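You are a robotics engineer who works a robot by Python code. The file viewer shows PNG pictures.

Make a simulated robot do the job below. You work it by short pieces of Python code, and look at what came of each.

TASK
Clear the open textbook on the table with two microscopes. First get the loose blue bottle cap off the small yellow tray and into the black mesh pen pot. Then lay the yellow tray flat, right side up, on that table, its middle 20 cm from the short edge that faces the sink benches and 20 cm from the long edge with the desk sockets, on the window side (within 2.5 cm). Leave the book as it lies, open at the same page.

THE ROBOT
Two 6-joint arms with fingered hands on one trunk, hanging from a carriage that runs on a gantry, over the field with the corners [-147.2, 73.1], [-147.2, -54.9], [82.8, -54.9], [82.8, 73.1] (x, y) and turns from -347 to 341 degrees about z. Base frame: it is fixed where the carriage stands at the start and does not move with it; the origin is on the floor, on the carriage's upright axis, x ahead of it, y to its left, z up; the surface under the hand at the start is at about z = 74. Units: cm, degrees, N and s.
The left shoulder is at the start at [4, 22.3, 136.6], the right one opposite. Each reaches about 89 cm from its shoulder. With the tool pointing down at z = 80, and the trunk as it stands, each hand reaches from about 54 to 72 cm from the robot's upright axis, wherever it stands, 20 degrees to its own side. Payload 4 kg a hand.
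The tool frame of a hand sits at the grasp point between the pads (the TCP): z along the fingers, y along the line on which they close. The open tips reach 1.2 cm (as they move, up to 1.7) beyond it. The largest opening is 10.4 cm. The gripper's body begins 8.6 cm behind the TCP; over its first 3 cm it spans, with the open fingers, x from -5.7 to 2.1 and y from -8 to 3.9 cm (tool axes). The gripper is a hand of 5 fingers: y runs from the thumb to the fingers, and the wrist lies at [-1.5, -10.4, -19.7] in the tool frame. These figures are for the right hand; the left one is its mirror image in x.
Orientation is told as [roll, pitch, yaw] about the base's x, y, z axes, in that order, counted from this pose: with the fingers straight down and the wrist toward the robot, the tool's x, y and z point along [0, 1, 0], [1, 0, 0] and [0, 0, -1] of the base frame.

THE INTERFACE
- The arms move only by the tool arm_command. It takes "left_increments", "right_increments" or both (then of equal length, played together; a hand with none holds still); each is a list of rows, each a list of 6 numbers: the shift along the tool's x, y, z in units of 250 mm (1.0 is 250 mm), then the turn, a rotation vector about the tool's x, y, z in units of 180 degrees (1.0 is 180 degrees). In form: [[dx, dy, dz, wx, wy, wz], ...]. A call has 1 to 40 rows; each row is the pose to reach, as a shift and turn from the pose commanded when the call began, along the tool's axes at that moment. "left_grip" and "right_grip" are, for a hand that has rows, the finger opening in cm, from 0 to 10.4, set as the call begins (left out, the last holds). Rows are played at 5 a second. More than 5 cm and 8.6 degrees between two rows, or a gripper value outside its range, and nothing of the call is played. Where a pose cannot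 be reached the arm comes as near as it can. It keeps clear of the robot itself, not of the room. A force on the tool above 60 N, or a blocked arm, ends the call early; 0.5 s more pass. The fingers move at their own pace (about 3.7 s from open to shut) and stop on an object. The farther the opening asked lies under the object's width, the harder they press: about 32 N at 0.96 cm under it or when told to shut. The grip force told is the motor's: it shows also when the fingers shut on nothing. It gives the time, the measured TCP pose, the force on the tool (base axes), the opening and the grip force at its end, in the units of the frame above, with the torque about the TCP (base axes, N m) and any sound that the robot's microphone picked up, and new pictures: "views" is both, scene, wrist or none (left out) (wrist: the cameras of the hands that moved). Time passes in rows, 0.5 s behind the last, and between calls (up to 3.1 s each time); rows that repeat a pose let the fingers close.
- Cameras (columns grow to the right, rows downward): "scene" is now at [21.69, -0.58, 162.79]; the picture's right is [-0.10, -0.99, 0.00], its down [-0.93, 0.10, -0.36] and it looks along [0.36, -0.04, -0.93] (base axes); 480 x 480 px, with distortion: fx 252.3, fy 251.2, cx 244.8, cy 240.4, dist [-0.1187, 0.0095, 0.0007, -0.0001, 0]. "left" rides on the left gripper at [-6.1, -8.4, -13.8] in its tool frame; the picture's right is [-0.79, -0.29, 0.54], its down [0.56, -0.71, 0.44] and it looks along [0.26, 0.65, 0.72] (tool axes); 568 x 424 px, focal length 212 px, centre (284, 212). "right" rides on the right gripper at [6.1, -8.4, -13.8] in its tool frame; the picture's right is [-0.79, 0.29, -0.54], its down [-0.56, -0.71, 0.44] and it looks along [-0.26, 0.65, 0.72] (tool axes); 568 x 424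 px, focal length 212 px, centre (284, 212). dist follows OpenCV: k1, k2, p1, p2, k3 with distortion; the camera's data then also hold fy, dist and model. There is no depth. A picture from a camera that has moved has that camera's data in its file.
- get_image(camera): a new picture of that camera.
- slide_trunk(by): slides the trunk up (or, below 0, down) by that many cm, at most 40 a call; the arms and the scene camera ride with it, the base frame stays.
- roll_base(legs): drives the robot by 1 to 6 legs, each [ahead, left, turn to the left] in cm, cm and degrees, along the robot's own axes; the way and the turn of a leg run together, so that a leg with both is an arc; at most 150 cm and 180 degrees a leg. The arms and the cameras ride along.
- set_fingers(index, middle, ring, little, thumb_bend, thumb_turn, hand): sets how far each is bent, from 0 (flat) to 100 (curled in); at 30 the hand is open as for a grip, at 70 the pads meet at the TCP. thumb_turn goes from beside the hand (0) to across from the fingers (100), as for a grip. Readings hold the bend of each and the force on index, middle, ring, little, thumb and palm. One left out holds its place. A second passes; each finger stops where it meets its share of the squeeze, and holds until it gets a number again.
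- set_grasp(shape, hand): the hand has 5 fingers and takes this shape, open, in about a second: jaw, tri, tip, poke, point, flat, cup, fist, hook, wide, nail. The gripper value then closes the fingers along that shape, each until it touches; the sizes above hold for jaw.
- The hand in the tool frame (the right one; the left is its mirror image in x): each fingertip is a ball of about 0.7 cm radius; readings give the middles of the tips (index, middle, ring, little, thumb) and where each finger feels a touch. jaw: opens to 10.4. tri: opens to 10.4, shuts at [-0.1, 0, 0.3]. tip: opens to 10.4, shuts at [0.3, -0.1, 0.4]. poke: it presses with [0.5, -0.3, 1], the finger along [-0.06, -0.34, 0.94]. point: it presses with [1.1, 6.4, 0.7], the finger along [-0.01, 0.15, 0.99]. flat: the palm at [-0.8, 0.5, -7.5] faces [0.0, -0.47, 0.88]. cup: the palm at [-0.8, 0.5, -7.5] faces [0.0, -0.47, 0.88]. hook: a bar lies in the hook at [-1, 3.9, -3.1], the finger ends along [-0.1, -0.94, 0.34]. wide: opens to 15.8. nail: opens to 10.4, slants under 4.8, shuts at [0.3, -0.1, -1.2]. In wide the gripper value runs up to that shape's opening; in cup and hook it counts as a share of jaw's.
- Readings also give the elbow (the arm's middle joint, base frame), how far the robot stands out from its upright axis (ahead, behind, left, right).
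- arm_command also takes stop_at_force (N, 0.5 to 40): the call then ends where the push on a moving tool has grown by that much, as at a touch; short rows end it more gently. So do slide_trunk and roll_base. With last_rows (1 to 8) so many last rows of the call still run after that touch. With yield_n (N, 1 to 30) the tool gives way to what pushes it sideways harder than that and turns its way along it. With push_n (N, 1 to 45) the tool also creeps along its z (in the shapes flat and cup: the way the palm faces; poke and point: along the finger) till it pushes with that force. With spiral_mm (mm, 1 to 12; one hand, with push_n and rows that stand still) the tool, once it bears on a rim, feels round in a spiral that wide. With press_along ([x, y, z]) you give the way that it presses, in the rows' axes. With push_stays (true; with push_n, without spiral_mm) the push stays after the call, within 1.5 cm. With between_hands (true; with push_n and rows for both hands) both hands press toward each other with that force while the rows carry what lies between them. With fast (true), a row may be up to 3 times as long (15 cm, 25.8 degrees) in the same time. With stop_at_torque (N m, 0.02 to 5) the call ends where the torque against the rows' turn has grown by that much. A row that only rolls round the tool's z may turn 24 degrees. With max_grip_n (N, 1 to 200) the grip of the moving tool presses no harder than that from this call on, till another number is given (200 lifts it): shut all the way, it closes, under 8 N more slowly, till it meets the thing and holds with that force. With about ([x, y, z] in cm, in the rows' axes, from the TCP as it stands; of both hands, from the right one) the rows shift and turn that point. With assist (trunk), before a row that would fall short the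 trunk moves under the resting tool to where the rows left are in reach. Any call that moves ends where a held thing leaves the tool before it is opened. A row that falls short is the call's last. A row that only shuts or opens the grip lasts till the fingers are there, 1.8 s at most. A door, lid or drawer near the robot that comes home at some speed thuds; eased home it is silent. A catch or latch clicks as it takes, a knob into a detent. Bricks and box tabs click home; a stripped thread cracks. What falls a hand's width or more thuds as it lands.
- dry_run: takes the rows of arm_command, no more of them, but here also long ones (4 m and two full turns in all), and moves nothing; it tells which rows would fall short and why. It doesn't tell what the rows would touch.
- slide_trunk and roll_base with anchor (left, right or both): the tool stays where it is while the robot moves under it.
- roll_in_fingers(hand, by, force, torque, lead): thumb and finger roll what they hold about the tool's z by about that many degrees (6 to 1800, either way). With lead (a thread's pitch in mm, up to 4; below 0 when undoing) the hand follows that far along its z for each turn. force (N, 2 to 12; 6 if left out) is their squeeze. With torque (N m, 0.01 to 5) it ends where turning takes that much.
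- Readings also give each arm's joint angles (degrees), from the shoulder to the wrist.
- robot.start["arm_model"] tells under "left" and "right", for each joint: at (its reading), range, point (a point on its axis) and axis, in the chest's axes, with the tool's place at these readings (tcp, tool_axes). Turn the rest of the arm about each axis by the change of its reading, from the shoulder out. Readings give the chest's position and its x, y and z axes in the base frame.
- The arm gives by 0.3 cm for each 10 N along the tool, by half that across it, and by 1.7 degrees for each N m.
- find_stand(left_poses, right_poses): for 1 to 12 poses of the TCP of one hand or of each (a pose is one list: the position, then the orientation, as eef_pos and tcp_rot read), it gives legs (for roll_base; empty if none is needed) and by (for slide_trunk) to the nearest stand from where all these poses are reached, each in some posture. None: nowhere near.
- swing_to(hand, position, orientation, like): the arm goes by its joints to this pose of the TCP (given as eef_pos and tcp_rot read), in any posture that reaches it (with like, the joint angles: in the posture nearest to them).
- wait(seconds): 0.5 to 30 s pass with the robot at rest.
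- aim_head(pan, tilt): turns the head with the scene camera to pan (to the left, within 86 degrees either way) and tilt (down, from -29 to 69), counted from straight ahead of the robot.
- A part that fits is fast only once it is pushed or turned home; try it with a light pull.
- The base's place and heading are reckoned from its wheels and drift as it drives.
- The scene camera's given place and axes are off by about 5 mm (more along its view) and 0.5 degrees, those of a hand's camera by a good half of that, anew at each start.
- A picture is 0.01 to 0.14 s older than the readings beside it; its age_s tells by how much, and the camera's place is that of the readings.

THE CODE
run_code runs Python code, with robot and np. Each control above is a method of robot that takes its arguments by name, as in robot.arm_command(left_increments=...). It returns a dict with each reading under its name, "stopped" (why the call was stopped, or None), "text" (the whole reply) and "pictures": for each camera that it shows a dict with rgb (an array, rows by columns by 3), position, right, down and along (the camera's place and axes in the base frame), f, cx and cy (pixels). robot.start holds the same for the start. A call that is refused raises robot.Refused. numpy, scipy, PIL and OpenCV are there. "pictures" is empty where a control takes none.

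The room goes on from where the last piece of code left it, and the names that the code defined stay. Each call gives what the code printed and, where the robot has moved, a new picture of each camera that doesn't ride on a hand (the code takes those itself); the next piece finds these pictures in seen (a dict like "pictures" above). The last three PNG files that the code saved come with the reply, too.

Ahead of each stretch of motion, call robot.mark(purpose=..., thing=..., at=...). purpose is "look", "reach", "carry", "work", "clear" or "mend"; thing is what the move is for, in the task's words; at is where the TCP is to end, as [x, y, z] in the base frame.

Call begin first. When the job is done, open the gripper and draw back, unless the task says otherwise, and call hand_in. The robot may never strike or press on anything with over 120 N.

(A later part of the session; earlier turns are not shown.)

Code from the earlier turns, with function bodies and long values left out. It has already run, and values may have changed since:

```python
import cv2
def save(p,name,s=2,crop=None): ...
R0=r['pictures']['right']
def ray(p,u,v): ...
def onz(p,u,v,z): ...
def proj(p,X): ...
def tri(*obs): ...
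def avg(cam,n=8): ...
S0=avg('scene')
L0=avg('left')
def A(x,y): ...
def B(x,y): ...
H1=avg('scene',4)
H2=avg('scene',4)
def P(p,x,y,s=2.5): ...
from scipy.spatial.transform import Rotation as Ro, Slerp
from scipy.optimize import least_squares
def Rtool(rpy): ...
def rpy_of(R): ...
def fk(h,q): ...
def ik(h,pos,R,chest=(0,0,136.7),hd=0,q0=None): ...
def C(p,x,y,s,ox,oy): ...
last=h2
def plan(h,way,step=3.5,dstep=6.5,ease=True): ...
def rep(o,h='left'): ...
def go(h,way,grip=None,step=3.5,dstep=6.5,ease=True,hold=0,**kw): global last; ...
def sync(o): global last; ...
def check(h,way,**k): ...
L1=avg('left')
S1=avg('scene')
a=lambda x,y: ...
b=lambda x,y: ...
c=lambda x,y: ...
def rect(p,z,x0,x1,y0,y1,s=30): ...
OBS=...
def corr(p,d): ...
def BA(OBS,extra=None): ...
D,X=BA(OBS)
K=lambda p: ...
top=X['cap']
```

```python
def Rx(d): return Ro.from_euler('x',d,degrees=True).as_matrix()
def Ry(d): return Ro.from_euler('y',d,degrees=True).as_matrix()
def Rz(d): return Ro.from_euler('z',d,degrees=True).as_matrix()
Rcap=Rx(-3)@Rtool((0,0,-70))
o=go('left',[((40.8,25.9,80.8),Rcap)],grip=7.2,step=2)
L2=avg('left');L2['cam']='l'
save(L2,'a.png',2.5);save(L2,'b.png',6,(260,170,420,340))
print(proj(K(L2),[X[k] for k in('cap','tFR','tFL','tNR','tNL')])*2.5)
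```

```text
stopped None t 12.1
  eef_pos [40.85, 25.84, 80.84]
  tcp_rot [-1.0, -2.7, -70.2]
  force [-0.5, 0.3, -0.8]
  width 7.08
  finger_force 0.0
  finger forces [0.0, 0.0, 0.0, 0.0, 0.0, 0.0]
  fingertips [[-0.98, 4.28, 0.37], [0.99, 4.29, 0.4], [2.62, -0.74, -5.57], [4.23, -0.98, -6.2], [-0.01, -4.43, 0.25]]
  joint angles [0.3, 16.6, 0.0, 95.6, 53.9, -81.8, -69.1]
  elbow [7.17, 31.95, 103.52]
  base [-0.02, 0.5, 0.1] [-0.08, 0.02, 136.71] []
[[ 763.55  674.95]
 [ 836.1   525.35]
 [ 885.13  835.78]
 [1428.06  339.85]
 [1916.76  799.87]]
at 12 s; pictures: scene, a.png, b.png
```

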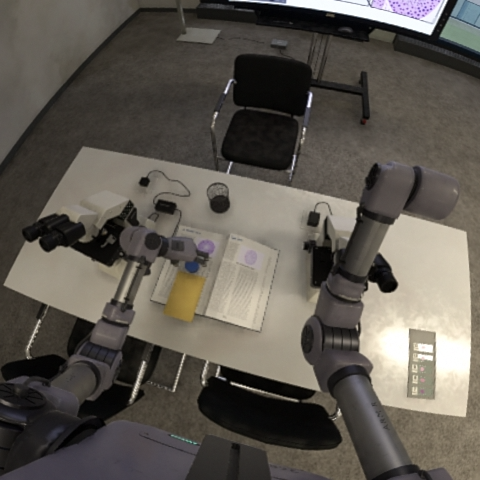

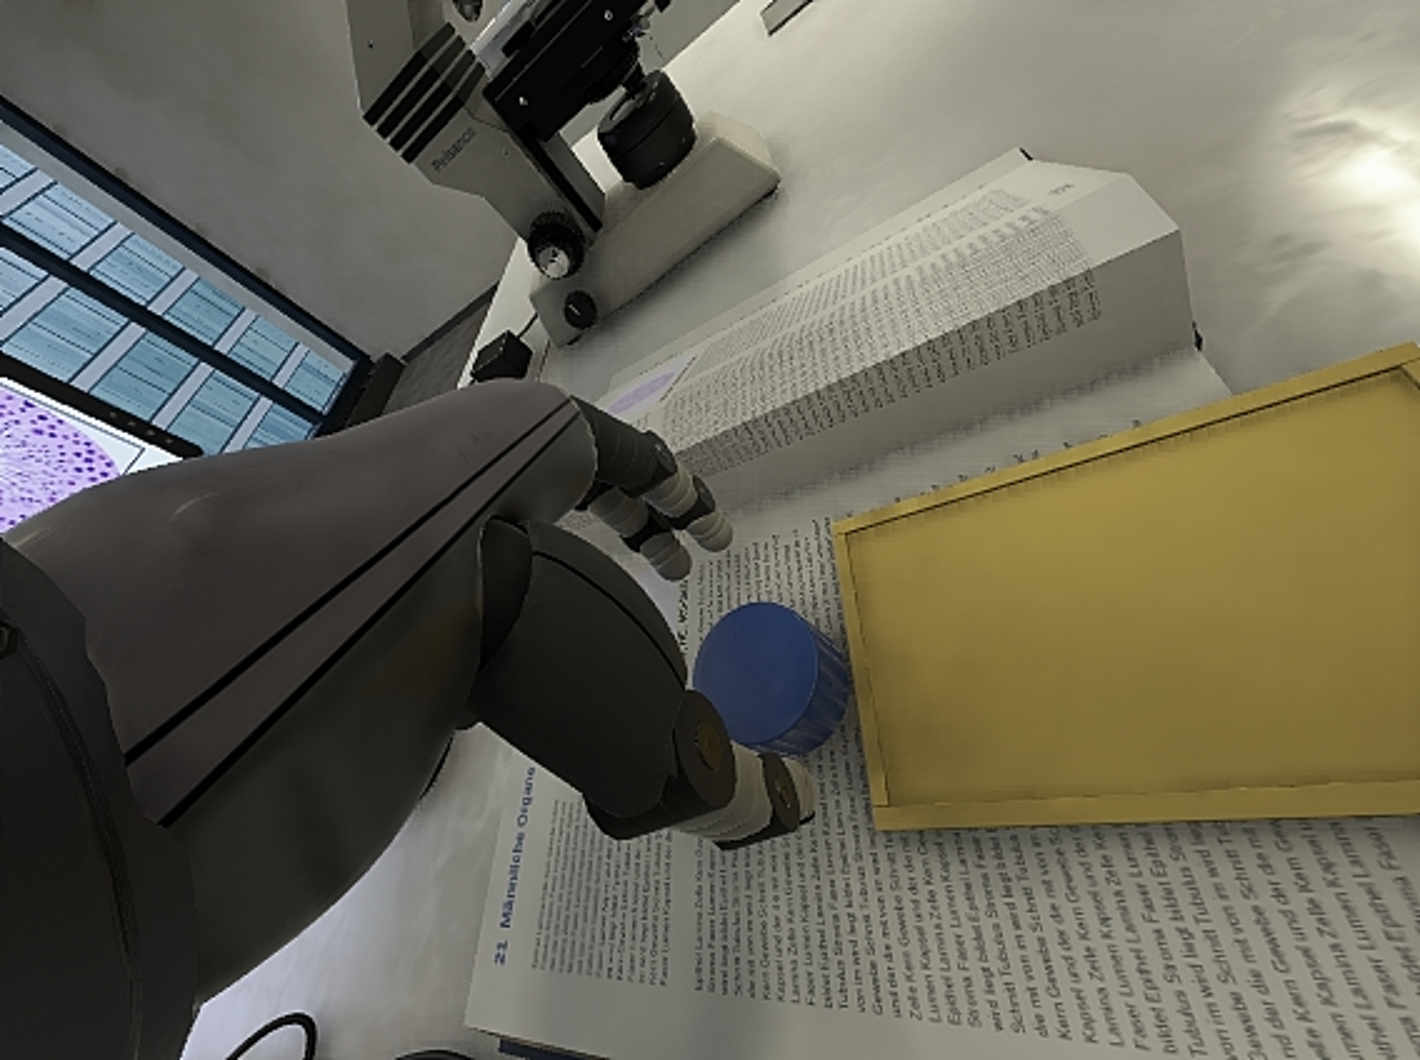

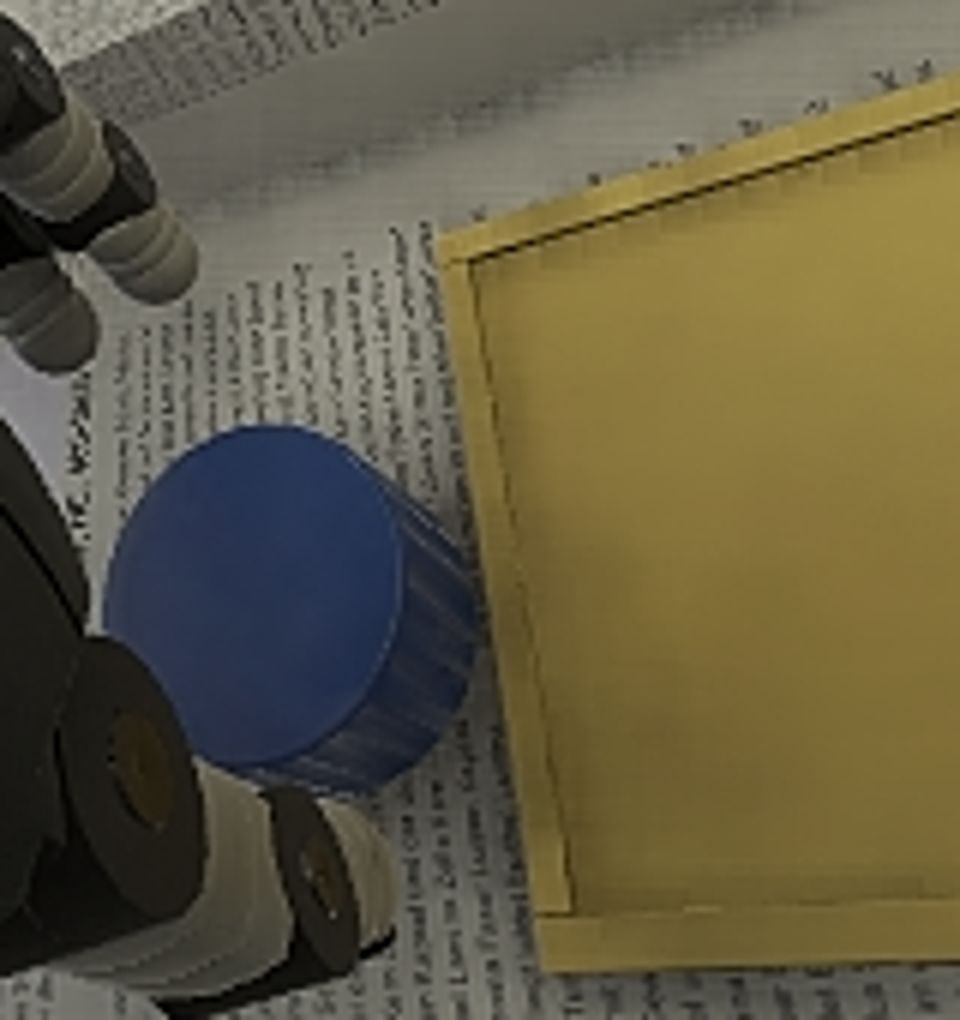

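```python
e=lambda x,y:C(L2,x,y,6,260,170)
OBS['cap'].append(e(255,590));OBS['tFR'].append(e(435,238));OBS['tFL'].append(e(541,972))
OBS['tNR'].append(P(L2,1414,342));OBS['pFL'].append(P(L2,465,1026));OBS['21'].append(P(L2,501,954));OBS['bNR'].append(P(L2,1022,147))
OBS['gut']=[P(L2,1196,347),b(255,168)];OBS['ridge']=[P(L2,1178,230),P(L1,1168,393)]
def tips(o,h='left'): return np.array(o[h+'_eef_pos'])+np.array(o[h+'_fingertips'])@Rtool(o[h+'_tcp_rot']).T
o2=o
D,X=BA(OBS)
print((proj(K(L2),tips(o2))-[260,170]+.5)*6)
print((proj(L2,tips(o2))-[260,170]+.5)*6)
print(tips(o2))
```

```text
[[-0.12  0.06  0.82  0.21 -0.35 -0.  ]
 [ 0.31  0.46  0.4   0.04 -1.13  0.66]
 [-0.05 -0.02  0.04  0.11 -0.14 -0.04]] rms 0.9593750177765829
cap [40.79 26.45 78.75] [1.6, 0.1, 0.6, 1.1, 0.5, 0.8]
tFR [38.23 20.6  77.18] [1.0, 0.4, 0.2, 1.0, 0.6, 0.5]
tFL [38.19 30.96 76.7 ] [1.9, 0.2, 0.4, 0.5, 0.7, 0.6]
tNR [22.65 20.6  77.03] [2.3, 0.4, 0.7, 0.5]
tNL [22.61 30.53 77.49] [0.3, 0.1, 0.4]
pFL [55.38 37.08 76.24] [1.1, 0.3, 0.2, 0.4]
21 [53.97 34.81 76.34] [1.2, 0.2, 0.4]
bFR [55.88 -1.87 73.72] [0.1, 0.3, 0.0, 0.7]
bNR [25.83 -1.96 74.25] [0.3, 0.8, 1.1, 0.2]
purple [48.99 24.22 76.72] [0.4, 0.4, 0.6]
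pottop [68.45 25.17 83.81] [0.8, 0.1, 0.2, 0.5]
potbot [68.84 25.38 74.6 ] [0.1, 0.2, 0.5, 0.9]
TFR [ 85.39 -78.83  73.48] [0.1, 0.4, 0.5, 0.1]
TNR [ 12.76 -79.16  73.48] [1.0, 0.2, 0.4]
TFL [ 84.61 101.93  73.48] [0.1, 0.2, 0.2]
TNL [ 12.16 101.56  73.48] [0.1, 0.1]
slFL [ 39.1  -52.59  74.45] [0.7, 0.2, 0.7, 0.2]
slFR [ 39.84 -62.55  75.05] [0.2, 0.5, 0.6, 0.1]
gut [25.97 18.01 76.69] [0.4, 0.7]
ridge [25.86 16.26 79.83] [0.6, 1.5]
[[ 154.02  238.82]
 [  56.44  311.15]
 [-311.54  530.09]
 [-472.49  615.15]
 [ 308.39  843.95]]
[[ 149.33  268.19]
 [  52.17  337.27]
 [-298.45  562.51]
 [-457.4   645.13]
 [ 300.03  868.27]]
[[41.38 21.47 80.69]
 [43.23 22.12 80.63]
 [43.07 27.7  86.32]
 [44.5  28.5  86.91]
 [39.34 29.99 80.38]]
at 12 s; pictures: none, as the robot has not moved
```

```python
o=go('left',[((40.8,26.1,78.2),Rcap)],step=.6,ease=False,stop_at_force=3)
L3=avg('left',4);L3['cam']='l';o3=o
def grip(h,w,n=2,**kw):
    global last
    o=robot.arm_command(**{h+'_increments':[[0]*6]*n,h+'_grip':w},**kw);last=o;rep(o,h);return o
save(L3,'b.png',6,(240,170,400,350))
```

```text
stopped None t 13.7
  eef_pos [40.79, 26.02, 78.15]
  tcp_rot [-1.1, -2.6, -70.1]
  force [-0.2, -1.7, 0.5]
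  width 7.08
  finger_force 0.0
  finger forces [0.0, 0.1, 0.0, 0.0, 0.0, 0.1]
  fingertips [[-0.98, 4.28, 0.37], [0.99, 4.29, 0.4], [2.62, -0.74, -5.57], [4.23, -0.98, -6.2], [-0.01, -4.43, 0.25]]
  joint angles [1.2, 15.6, 0.0, 90.0, 53.7, -79.2, -73.1]
  elbow [7.83, 31.29, 103.73]
  base [-0.02, 0.5, 0.1] [-0.08, 0.02, 136.71] []
at 14 s; pictures: scene, b.png
```

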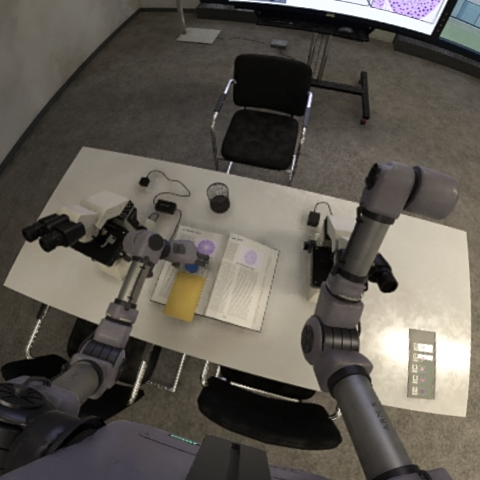

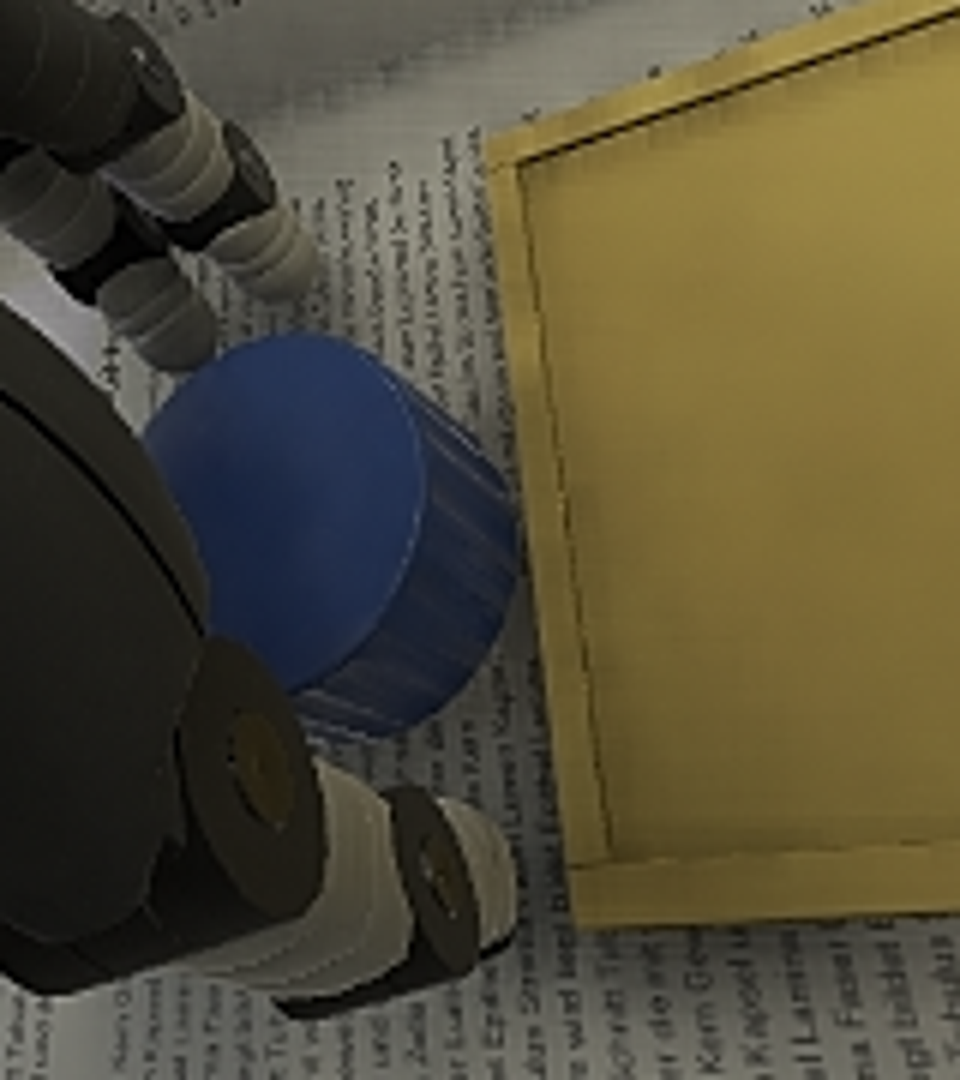

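```python
g=lambda x,y:C(L3,x,y,6,240,170)
OBS['cap'].append(g(275,508));OBS['tFR'].append(g(485,137));OBS['tFL'].append(g(576,930))
FIX=[(e(157,262),tips(o2)[0]),(e(55,332),tips(o2)[1])]
def BA2(OBS,FIX,extra=None):
    names=list(OBS);X0=np.array([tri(*OBS[n])[0] for n in names]);ci={'s':0,'l':1,'r':2}
    pics={}
    for n in names:
        for p,u,v in OBS[n]: pics[id(p)]=p
    ids=list(pics);npic=len(ids)
    sig=np.r_[[.5,.5,.8,.5,.5,.5,.3,.3,.4,.35,.35,.35,.3,.3,.4,.35,.35,.35],[.06,.06,.06,.13,.13,.13]*npic];m=len(sig)
    def cams(x):
        D=x[:18].reshape(3,6);E=x[18:m].reshape(-1,6)
        return {i:corr(pics[i],D[ci[pics[i]['cam']]]+E[k]) for k,i in enumerate(ids)}
    def f(x):
        X=x[m:].reshape(-1,3);r=[x[:m]/sig];cache=cams(x)
        for n,Xi in zip(names,X):
            for p,u,v in OBS[n]: r.append((proj(cache[id(p)],Xi)[0]-[u,v])/(1. if n in('cap','potbot','pottop') else .4))
        for (p,u,v),Xi in FIX: r.append((proj(cache[id(p)],Xi)[0]-[u,v])/1.2)
        d=dict(zip(names,X));zt=[d[k][2] for k in names if k[0]=='T']
        r.append((np.array(zt)-np.mean(zt))/.05);r.append([(np.mean(zt)-74)/1.0])
        if extra: r.append(extra(d))
        return np.concatenate(r)
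    s=least_squares(f,np.r_[np.zeros(m),X0.ravel()],loss='soft_l1',f_scale=2,max_nfev=30)
    D=s.x[:18].reshape(3,6);X=dict(zip(names,s.x[m:].reshape(-1,3)));cc=cams(s.x)
    print(D,'rms',np.sqrt(np.mean(s.fun**2)))
    for n in names: print(n,X[n],[round(float(np.linalg.norm(proj(cc[id(p)],X[n])[0]-[u,v])),1) for p,u,v in OBS[n]])
    return dict(zip('slr',D)),X,cc
D,X,CC=BA2(OBS,FIX)
K=lambda p:CC[id(p)] if id(p) in CC else corr(p,D[p['cam']])
save(L3,'a.png',2.5)
```

```text
[[ 0.07  0.02  0.74  0.14 -0.33  0.11]
 [-0.17  0.03  0.59 -0.27 -0.19  0.44]
 [-0.04  0.04 -0.08 -0.05 -0.08 -0.02]] rms 0.4820257742495996
cap [40.76 26.14 79.02] [1.1, 0.1, 0.6, 0.6, 0.6, 0.3, 0.6]
tFR [38.16 20.3  77.44] [0.1, 0.3, 0.1, 0.6, 0.8, 0.2, 0.2]
tFL [38.15 30.65 77.05] [0.4, 0.2, 0.4, 0.0, 0.5, 0.4, 0.1]
tNR [22.66 20.34 77.48] [0.1, 0.5, 0.6, 0.1]
tNL [22.63 30.47 77.29] [0.2, 0.3, 0.4]
pFL [55.38 36.7  76.21] [0.1, 0.1, 0.3, 0.0]
21 [53.97 34.44 76.3 ] [0.3, 0.2, 0.1]
bFR [55.64 -2.11 74.42] [0.2, 0.1, 0.0, 0.4]
bNR [25.74 -2.12 74.51] [0.3, 0.7, 0.2, 0.2]
purple [48.87 23.9  77.26] [0.3, 0.3, 0.3]
pottop [68.38 24.9  83.95] [0.7, 0.1, 0.3, 0.5]
potbot [68.5  25.   75.16] [0.2, 0.6, 0.4, 0.8]
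TFR [ 84.89 -78.76  73.77] [0.2, 0.3, 0.1, 0.0]
TNR [ 12.52 -78.93  73.77] [0.5, 0.5, 0.1]
TFL [ 84.55 101.35  73.77] [0.0, 0.1, 0.2]
TNL [ 12.3  101.29  73.77] [0.0, 0.1]
slFL [ 38.97 -52.89  74.11] [0.2, 0.4, 0.1, 0.2]
slFR [ 39.71 -62.99  74.59] [0.4, 0.3, 0.2, 0.1]
gut [25.97 17.71 77.04] [0.3, 0.4]
ridge [25.89 15.96 80.16] [0.1, 0.2]
at 14 s; pictures: a.png
```

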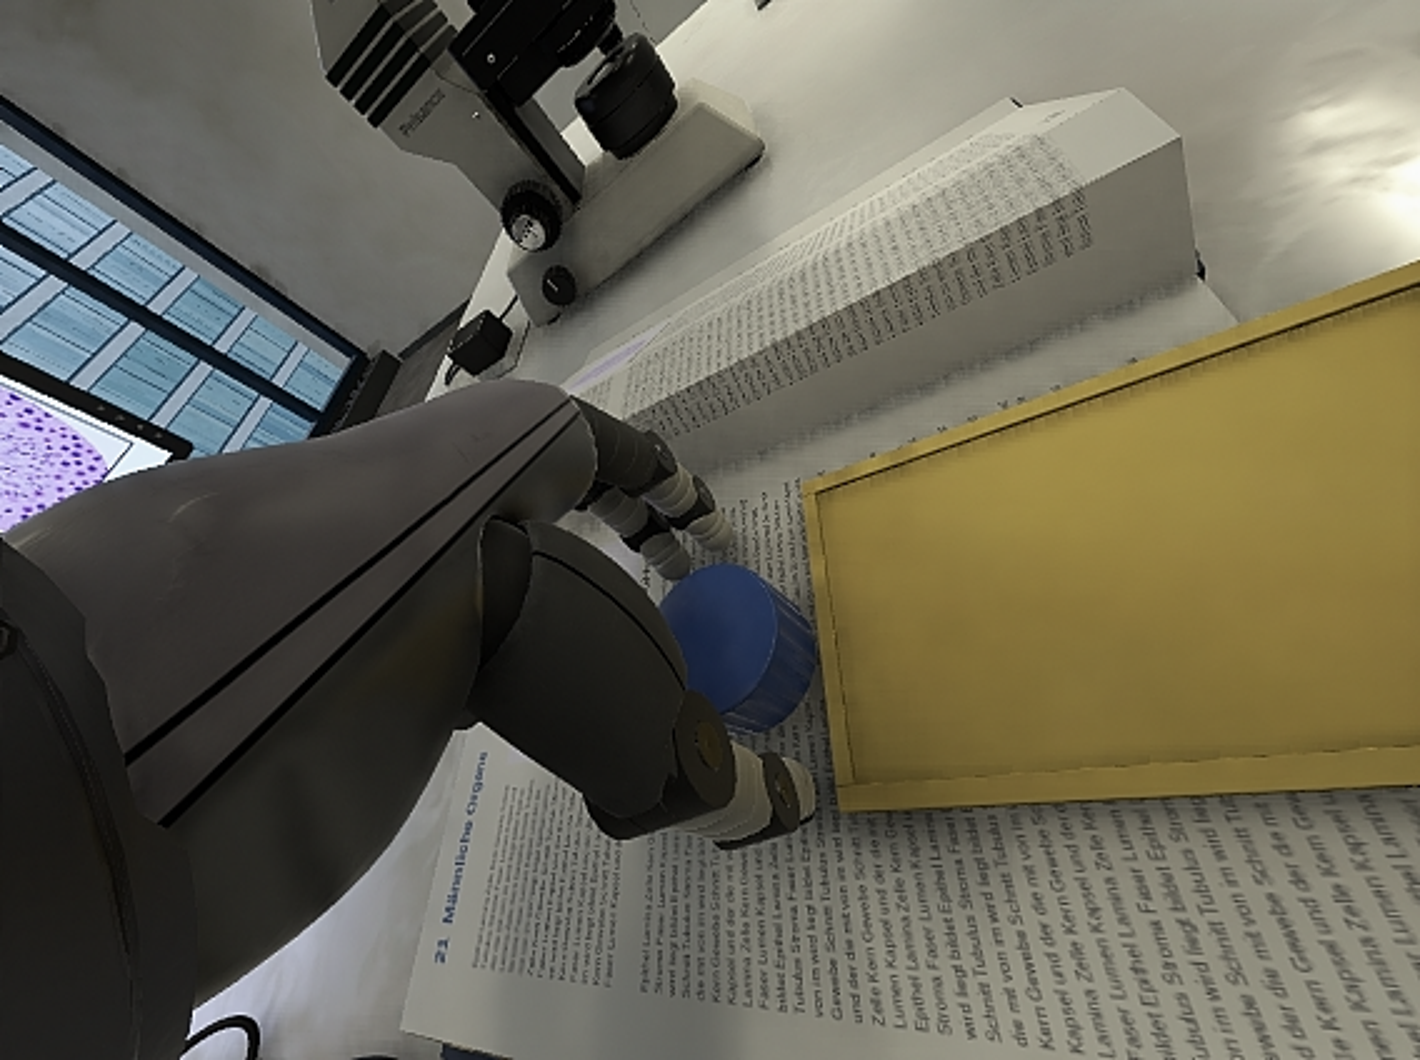

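```python
o=grip('left',3.0,n=1,max_grip_n=8)
print(o['text'])
L4=avg('left',4);L4['cam']='l'
save(L4,'b.png',6,(240,170,400,350))
Rpot=Rtool((0,0,-45))
check('left',[((41,26,82),None),((50,25.5,91),Rtool((0,0,-62))),((64,25,91),Rpot),((68.4,24.9,88),Rpot),((68.4,24.9,84),Rpot)])
```

```text
stopped None t 15.4
  eef_pos [40.79, 26.05, 78.17]
  tcp_rot [-1.1, -2.6, -70.1]
  force [-0.9, 0.6, -0.4]
  width 3.95
  finger_force 7.7
  finger forces [4.3, 3.4, 0.0, 0.0, 7.6, 0.0]
  fingertips [[-0.81, 2.63, 0.36], [0.98, 2.61, 0.38], [2.59, -0.6, -6.09], [4.19, -0.95, -6.63], [0.06, -2.97, 0.28]]
  joint angles [1.1, 15.7, 0.0, 90.1, 53.7, -79.2, -73.1]
  elbow [7.83, 31.29, 103.73]
  base [-0.02, 0.5, 0.1] [-0.08, 0.02, 136.71] [('left_touch', [[-0.64, 2.2, 0.5], [0.74, 2.1, 0.45], None, None, [-0.07, -2.3, 0.3]])]
time: 15.4
left_eef_pos: [40.79, 26.05, 78.17]
left_tcp_rot: [-1.1, -2.6, -70.1]
left_force: [-0.9, 0.6, -0.4]
left_mean force: [0.06, -0.08, 0.08]
left_wrist_torque: [0.01, -0.01, 0.01]
left_width: 3.95
left_finger_force: 7.7
left_shape: tri
left_bend: [55.0, 56.0, 99.0, 99.0, 54.0, 100.0]
left_finger forces: [4.3, 3.4, 0.0, 0.0, 7.6, 0.0]
left_fingertips: [[-0.81, 2.63, 0.36], [0.98, 2.61, 0.38], [2.59, -0.6, -6.09], [4.19, -0.95, -6.63], [0.06, -2.97, 0.28]]
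left_touch: [[-0.64, 2.2, 0.5], [0.74, 2.1, 0.45], -, -, [-0.07, -2.3, 0.3]]
left_joint angles: [1.1, 15.7, 0.0, 90.1, 53.7, -79.2, -73.1]
left_elbow: [7.83, 31.29, 103.73]
right_eef_pos: [59.75, -19.43, 110.93]
right_tcp_rot: [0.1, 0.0, 0.1]
right_force: [0.1, 0.7, -0.5]
right_mean force: [0.25, 0.02, -0.01]
right_wrist_torque: [-0.03, -0.01, -0.02]
right_width: 10.36
right_finger_force: 0.0
right_shape: jaw
right_bend: [30.0, 30.0, 30.0, 30.0, 30.0, 98.0]
right_finger forces: [0.0, 0.0, 0.0, 0.1, 0.0, 0.0]
right_fingertips: [[1.08, 5.76, 0.35], [-0.96, 5.85, 0.38], [-3.11, 5.89, -0.05], [-5.52, 5.48, -1.71], [-0.01, -5.93, 0.24]]
right_joint angles: [35.0, -13.9, 0.0, 100.5, -14.0, -98.2, -2.5]
right_elbow: [25.64, -13.88, 110.75]
left joints allow a turn about the tool's z of: [70.0, -110.0]
trunk travel left (down, up): [-53.9, 26.1]
robot x, y, heading: [-0.02, 0.5, 0.1]
stands out: [67.3, 9.4, 42.5, 29.0]
chest position: [-0.08, 0.02, 136.71]
chest axes: [[1.0, 0.0, 0.0], [0.0, 1.0, 0.0], [0.0, 0.0, 1.0]]
head pan, tilt: [15.0, 68.1]
[40.8 26.1 79.4] [  1.  16.   0.  92.  54. -80. -72.] 0.0 elb [  7.  32. 104.] wr [39. 37. 99.] ax [-0.04 -0.79  0.61]
[41.  26.  81.6] [  1.  17.   0.  96.  54. -82. -68.] 0.0 elb [  7.  32. 104.] wr [ 39.  37. 101.] ax [-0.09 -0.79  0.6 ]
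[41.9 25.9 84.6] [  1.  18.   0. 101.  53. -85. -63.] 0.0 elb [  8.  33. 104.] wr [ 39.  37. 104.] ax [-0.16 -0.81  0.57]
[44.2 25.8 87.7] [  5.  17.   0. 103.  51. -88. -58.] 0.0 elb [ 10.  32. 104.] wr [ 41.  36. 107.] ax [-0.22 -0.82  0.53]
[47.1 25.6 90.1] [ 10.  15.   0. 101.  49. -90. -55.] 0.0 elb [ 12.  32. 105.] wr [ 44.  36. 110.] ax [-0.24 -0.83  0.5 ]
[50.1 25.5 91. ] [ 15.  13.   0.  97.  45. -91. -54.] 0.0 elb [ 15.  30. 105.] wr [ 46.  35. 111.] ax [-0.22 -0.85  0.49]
[53.1 25.4 91. ] [ 19.  11.   0.  91.  42. -89. -52.] 0.0 elb [ 18.  29. 106.] wr [ 49.  35. 111.] ax [-0.18 -0.86  0.48]
[56.6 25.2 91. ] [ 24.   9.   0.  84.  39. -85. -51.] 0.0 elb [ 20.  28. 107.] wr [ 52.  35. 111.] ax [-0.14 -0.87  0.47]
[60.1 25.1 91. ] [ 30.   8.   0.  75.  36. -81. -50.] 0.0 elb [ 23.  27. 109.] wr [ 55.  34. 111.] ax [-0.09 -0.88  0.46]
[63.4 25.  91. ] [ 35.   6.   0.  66.  33. -76. -49.] 0.0 elb [ 26.  26. 111.] wr [ 57.  34. 111.] ax [-0.05 -0.89  0.46]
[66.8 24.9 90. ] [ 44.   6.   0.  49.  33. -69. -53.] 0.0 elb [ 30.  26. 114.] wr [ 60.  33. 110.] ax [ 0.03 -0.88  0.48]
[68.4 24.9 87.5] [ 54.   5.   0.  25.  36. -58. -62.] 0.0 elb [ 33.  25. 119.] wr [ 62.  33. 107.] ax [ 0.17 -0.83  0.53]
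[68.4 24.9 85.3] [ 56.   5.   0.  17.  38. -53. -66.] 0.71 elb [ 34.  25. 120.] wr [ 61.  33. 105.] ax [ 0.23 -0.8   0.55]
[68.4 24.9 84. ] [ 55.   5.   0.  17.  38. -51. -67.] 1.23 elb [ 34.  25. 120.] wr [ 61.  33. 104.] ax [ 0.24 -0.8   0.55]
left hand would fall short: row 13, 14 (row 13: the arm is stretched; short by 1.3 cm and 0.0 degrees; the last pose is in reach with the trunk moved by -15.0 cm; with assist the robot looks for a place from which the rows are in reach)
left fingertips at the last pose, as now bent (base frame): [[69.7, 22.5, 83.6], [71.0, 23.7, 83.6], [69.8, 27.2, 90.1], [70.7, 28.5, 90.6], [66.4, 26.9, 83.7]]
at 15 s; pictures: scene, b.png
```

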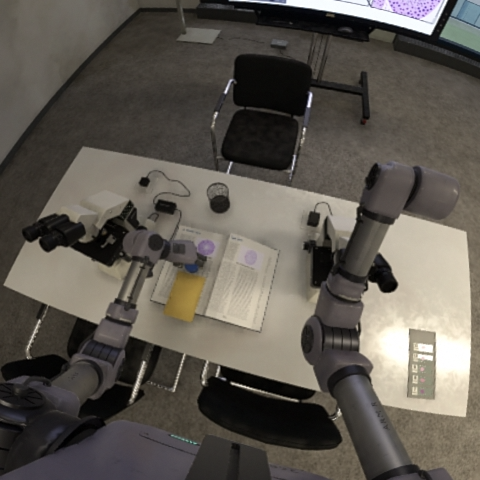

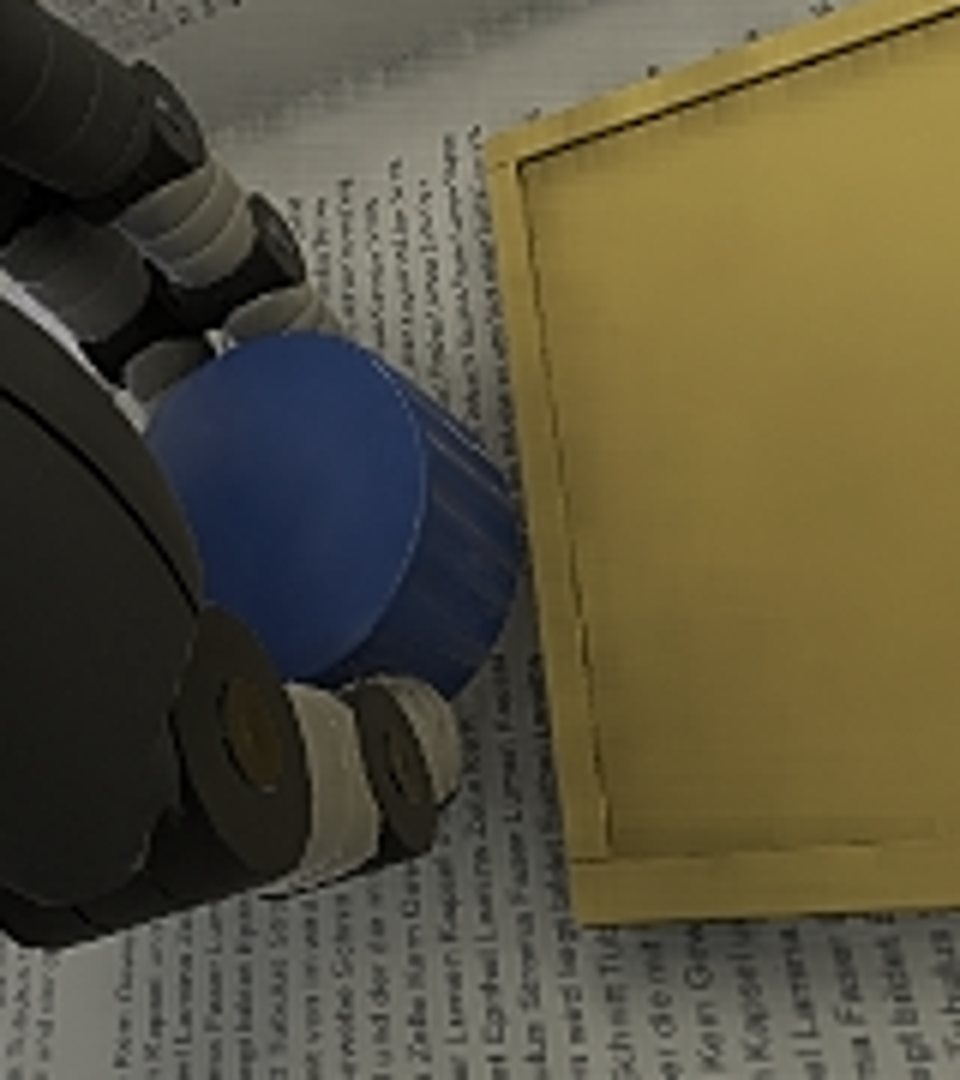

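```python
Rpot=Rtool((0,0,-28))
way=[((41,26,82),None),((50,25.3,90),Rtool((0,0,-55))),((63,25,90.5),Rtool((0,0,-32))),((68.3,24.9,87.8),Rpot)]
print(robot.dry_run(left_increments=plan('left',way+[((68.6,24.9,84.5),None)])[0])['text'])
robot.mark(purpose="carry",thing="blue bottle cap",at=[68.4,24.9,85.2])
o=go('left',way)
L5=avg('left');L5['cam']='l';o5=o;S2=avg('scene');S2['cam']='s'
save(L5,'a.png',2.5);save(L5,'b.png',6,(220,170,400,350));save(S2,'c.png',6,(130,140,300,330))
```

```text
every row is in reach
left fingertips at the last pose, as now bent (base frame): [[70.5, 22.9, 84.1], [71.4, 24.5, 84.1], [69.2, 27.5, 90.6], [69.7, 29.0, 91.1], [66.1, 26.2, 84.2]]
stopped None t 18.3
  eef_pos [68.31, 24.76, 87.84]
  tcp_rot [0.1, 0.2, -28.1]
  force [0.3, -0.3, -1.0]
  width 3.94
  finger_force 7.8
  finger forces [4.2, 3.5, 0.0, 0.0, 7.6, 0.0]
  fingertips [[-0.81, 2.63, 0.36], [0.98, 2.61, 0.38], [2.81, -0.5, -6.58], [4.3, -0.71, -7.1], [0.06, -2.97, 0.28]]
  joint angles [42.1, 2.9, 0.0, 47.2, 22.8, -58.1, -36.1]
  elbow [29.35, 24.04, 113.2]
  base [-0.02, 0.5, 0.1] [-0.08, 0.02, 136.71] [('left_touch', [[-0.72, 2.08, 0.4], [0.72, 2.1, 0.38], None, None, [0.12, -2.44, 0.3]])]
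at 18 s; pictures: scene, a.png, b.png, c.png
```

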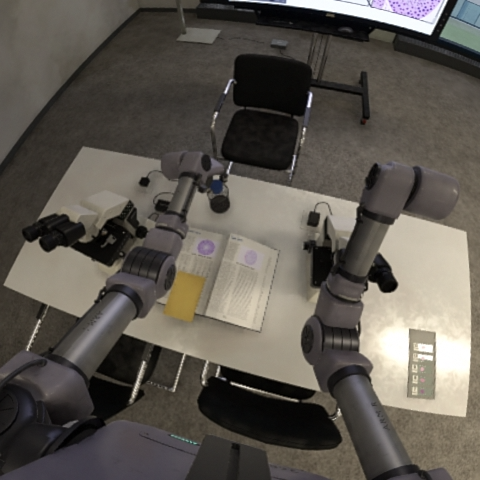

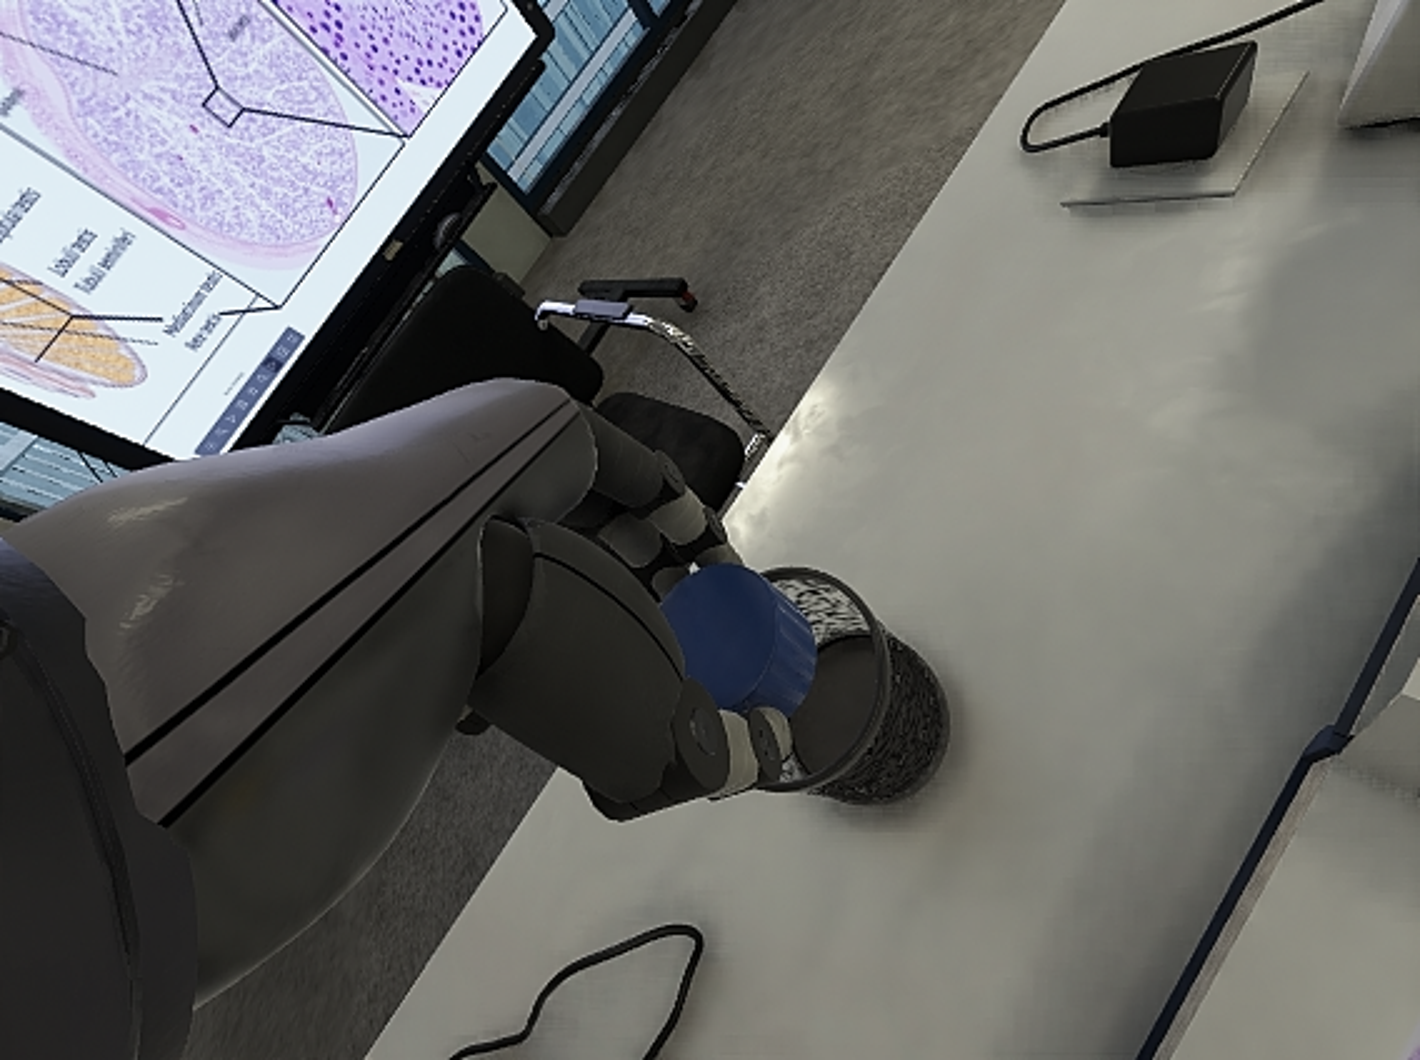

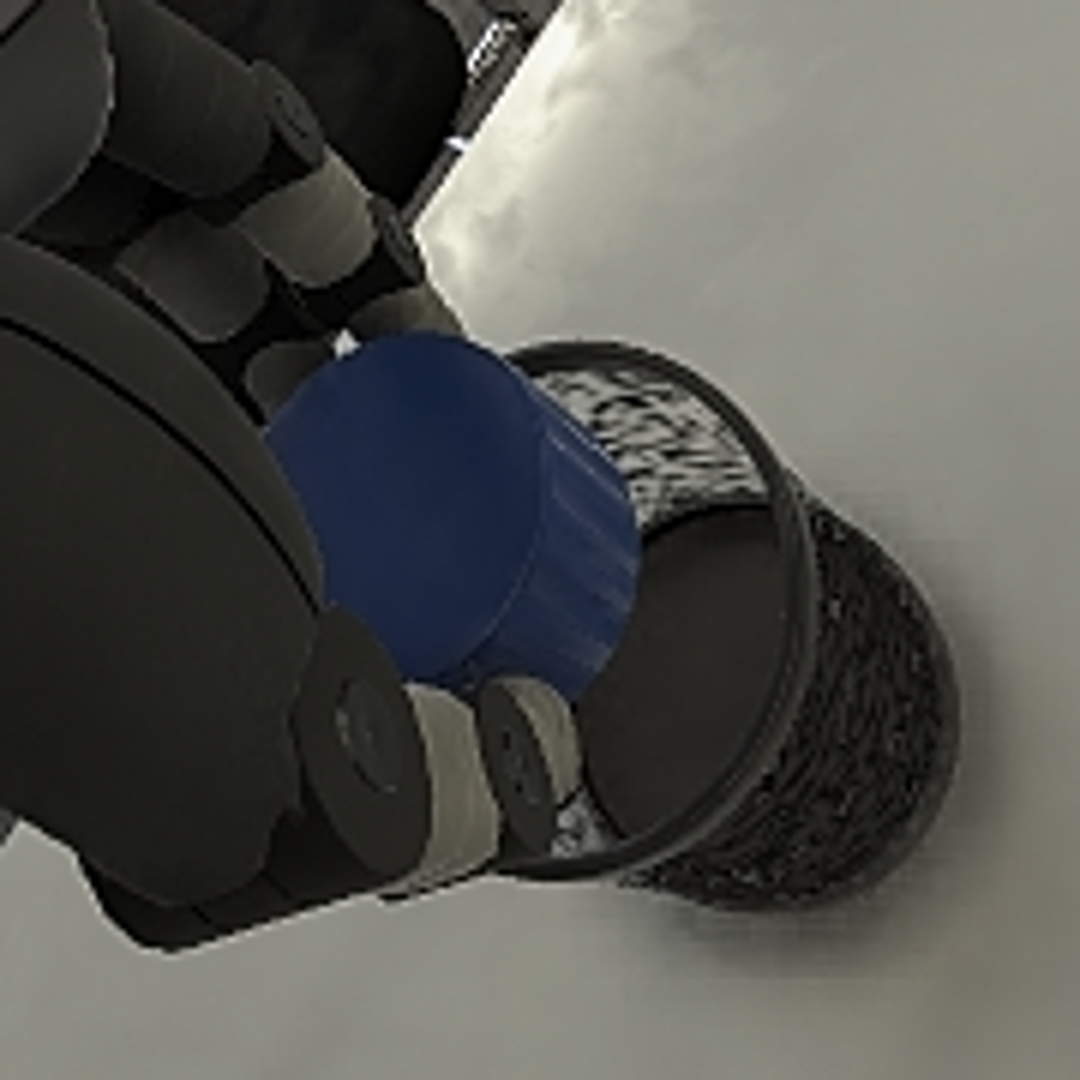

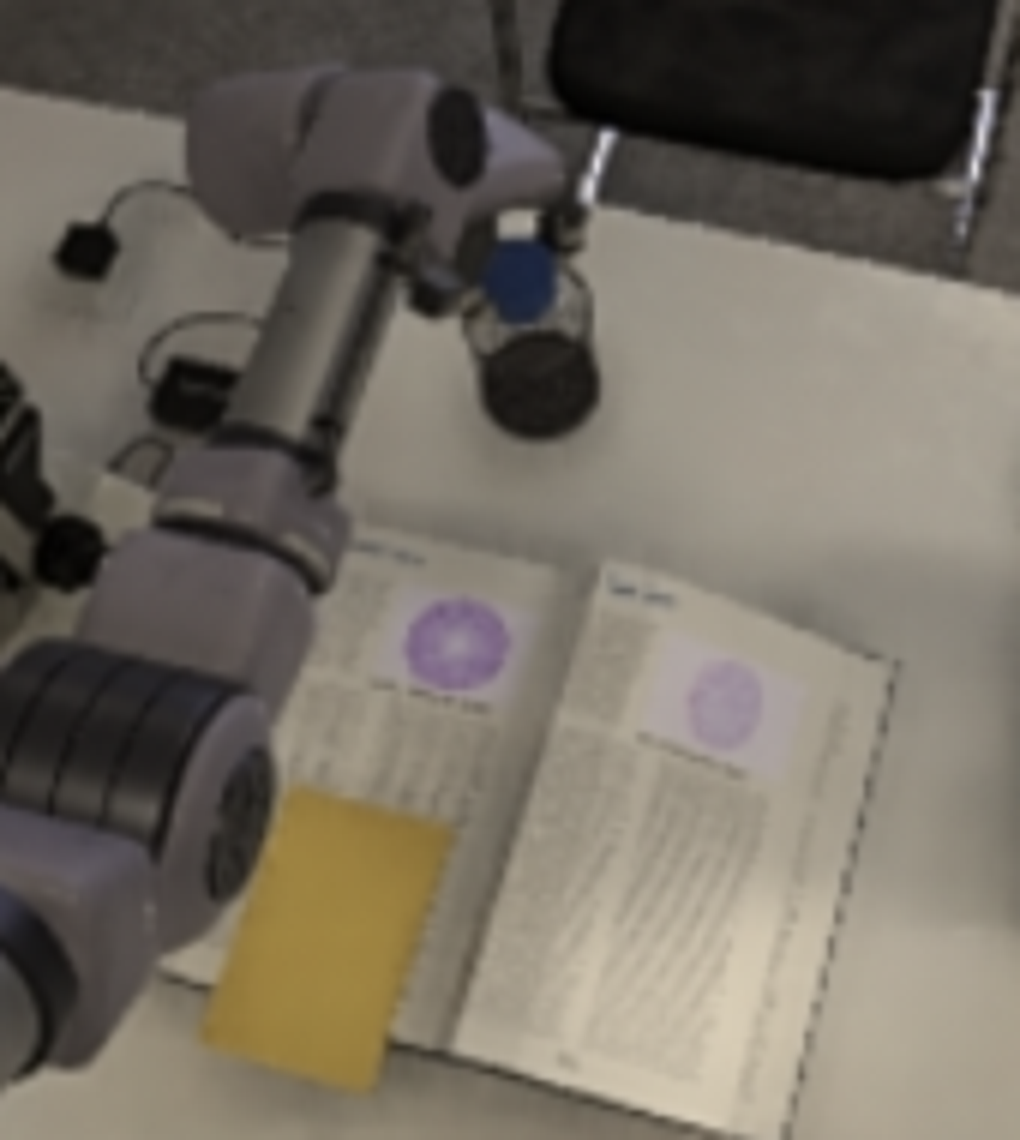

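```python
m=lambda x,y:C(L5,x,y,6,220,170)
rim5=[m(520,365),m(590,350),m(670,368),m(745,430),m(795,530),m(803,620),m(775,730),m(710,815),m(620,860),m(530,872)]
rim0=[P(L0,x,y,2) for x,y in [(667,395),(742,400),(704,361),(704,429)]]
def ff(x):
    r=[np.linalg.norm((onz(K(p),u,v,x[2])-x[:3])[:2])-x[3] for p,u,v in rim5+rim0]
    return np.r_[np.array(r)/.1,(x[:3]-X['pottop'])/[.25,.25,.5]]
s=least_squares(ff,[68.4,24.9,84,4]);print(s.x,s.fun)
print([onz(K(L5),*P(L5,x,y)[1:],73.8) for x,y in[(1063,0),(900,255),(725,518),(555,770),(365,1059)]])
```

```text
[68.79 25.03 83.67  3.99] [-1.14 -0.39 -0.49 -0.99 -0.74 -0.44  0.   -0.04 -0.9  -0.63  0.12  2.23
  2.27  1.14  1.64  0.51 -0.55]
[array([ 85.09, -29.47,  73.8 ]), array([84.55, -4.21, 73.8 ]), array([84.62, 19.48, 73.8 ]), array([84.85, 40.58, 73.8 ]), array([84.73, 62.59, 73.8 ])]
at 18 s; pictures: none, as the robot has not moved
```

```python
o=go('left',[((68.8,25.0,85.1),Rpot)],step=.9,ease=False,stop_at_force=3)
robot.mark(purpose="clear",thing="blue bottle cap",at=[68.8,25.0,85.1])
o=grip('left',6.0,n=1)
print([x for x in o['text'].split('\n') if not x.startswith(('left_','right_'))])
L6=avg('left',4);L6['cam']='l'
save(L6,'b.png',6,(220,170,400,350))
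save(L3,'a.png',8,(320,270,460,350))
save(L3,'c.png',8,(440,80,568,180))
```

```text
stopped None t 19.8
  eef_pos [68.84, 25.09, 84.94]
  tcp_rot [0.1, 0.1, -28.1]
  force [0.3, -0.2, -0.1]
  width 3.94
  finger_force 8.0
  finger forces [4.2, 3.4, 0.1, 0.1, 7.6, 0.0]
  fingertips [[-0.81, 2.63, 0.36], [0.98, 2.61, 0.38], [2.81, -0.5, -6.58], [4.3, -0.71, -7.1], [0.06, -2.97, 0.28]]
  joint angles [46.3, 2.9, 0.0, 34.7, 25.2, -50.5, -40.5]
  elbow [30.79, 24.1, 114.88]
  base [-0.02, 0.5, 0.1] [-0.08, 0.02, 136.71] [('left_touch', [[-0.67, 2.04, 0.36], [0.8, 2.05, 0.36], None, None, [0.09, -2.26, 0.32]])]
stopped None t 21.5
  eef_pos [68.85, 25.05, 84.95]
  tcp_rot [0.2, 0.1, -28.1]
  force [-0.4, -0.3, 0.5]
  width 5.99
  finger_force 0.1
  finger forces [0.0, 0.1, 0.0, 0.0, 0.0, 0.0]
  fingertips [[-0.96, 3.77, 0.43], [1.0, 3.71, 0.34], [2.64, -0.69, -5.53], [4.22, -0.94, -6.18], [-0.05, -3.83, 0.29]]
  joint angles [46.3, 2.9, 0.0, 34.8, 25.1, -50.5, -40.5]
  elbow [30.82, 23.82, 114.89]
  base [-0.02, 0.5, 0.1] [-0.08, 0.02, 136.71] []
['time: 21.5', "left joints allow a turn about the tool's z of: [0.0, -80.0]", 'trunk travel left (down, up): [-53.9, 26.1]', 'robot x, y, heading: [-0.02, 0.5, 0.1]', 'stands out: [75.8, 9.4, 36.2, 29.0]', 'chest position: [-0.08, 0.02, 136.71]', 'chest axes: [[1.0, 0.0, 0.0], [0.0, 1.0, 0.0], [0.0, 0.0, 1.0]]', 'head pan, tilt: [15.0, 68.1]', 'heard: thud']
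at 22 s; pictures: scene, b.png, a.png, c.png
```

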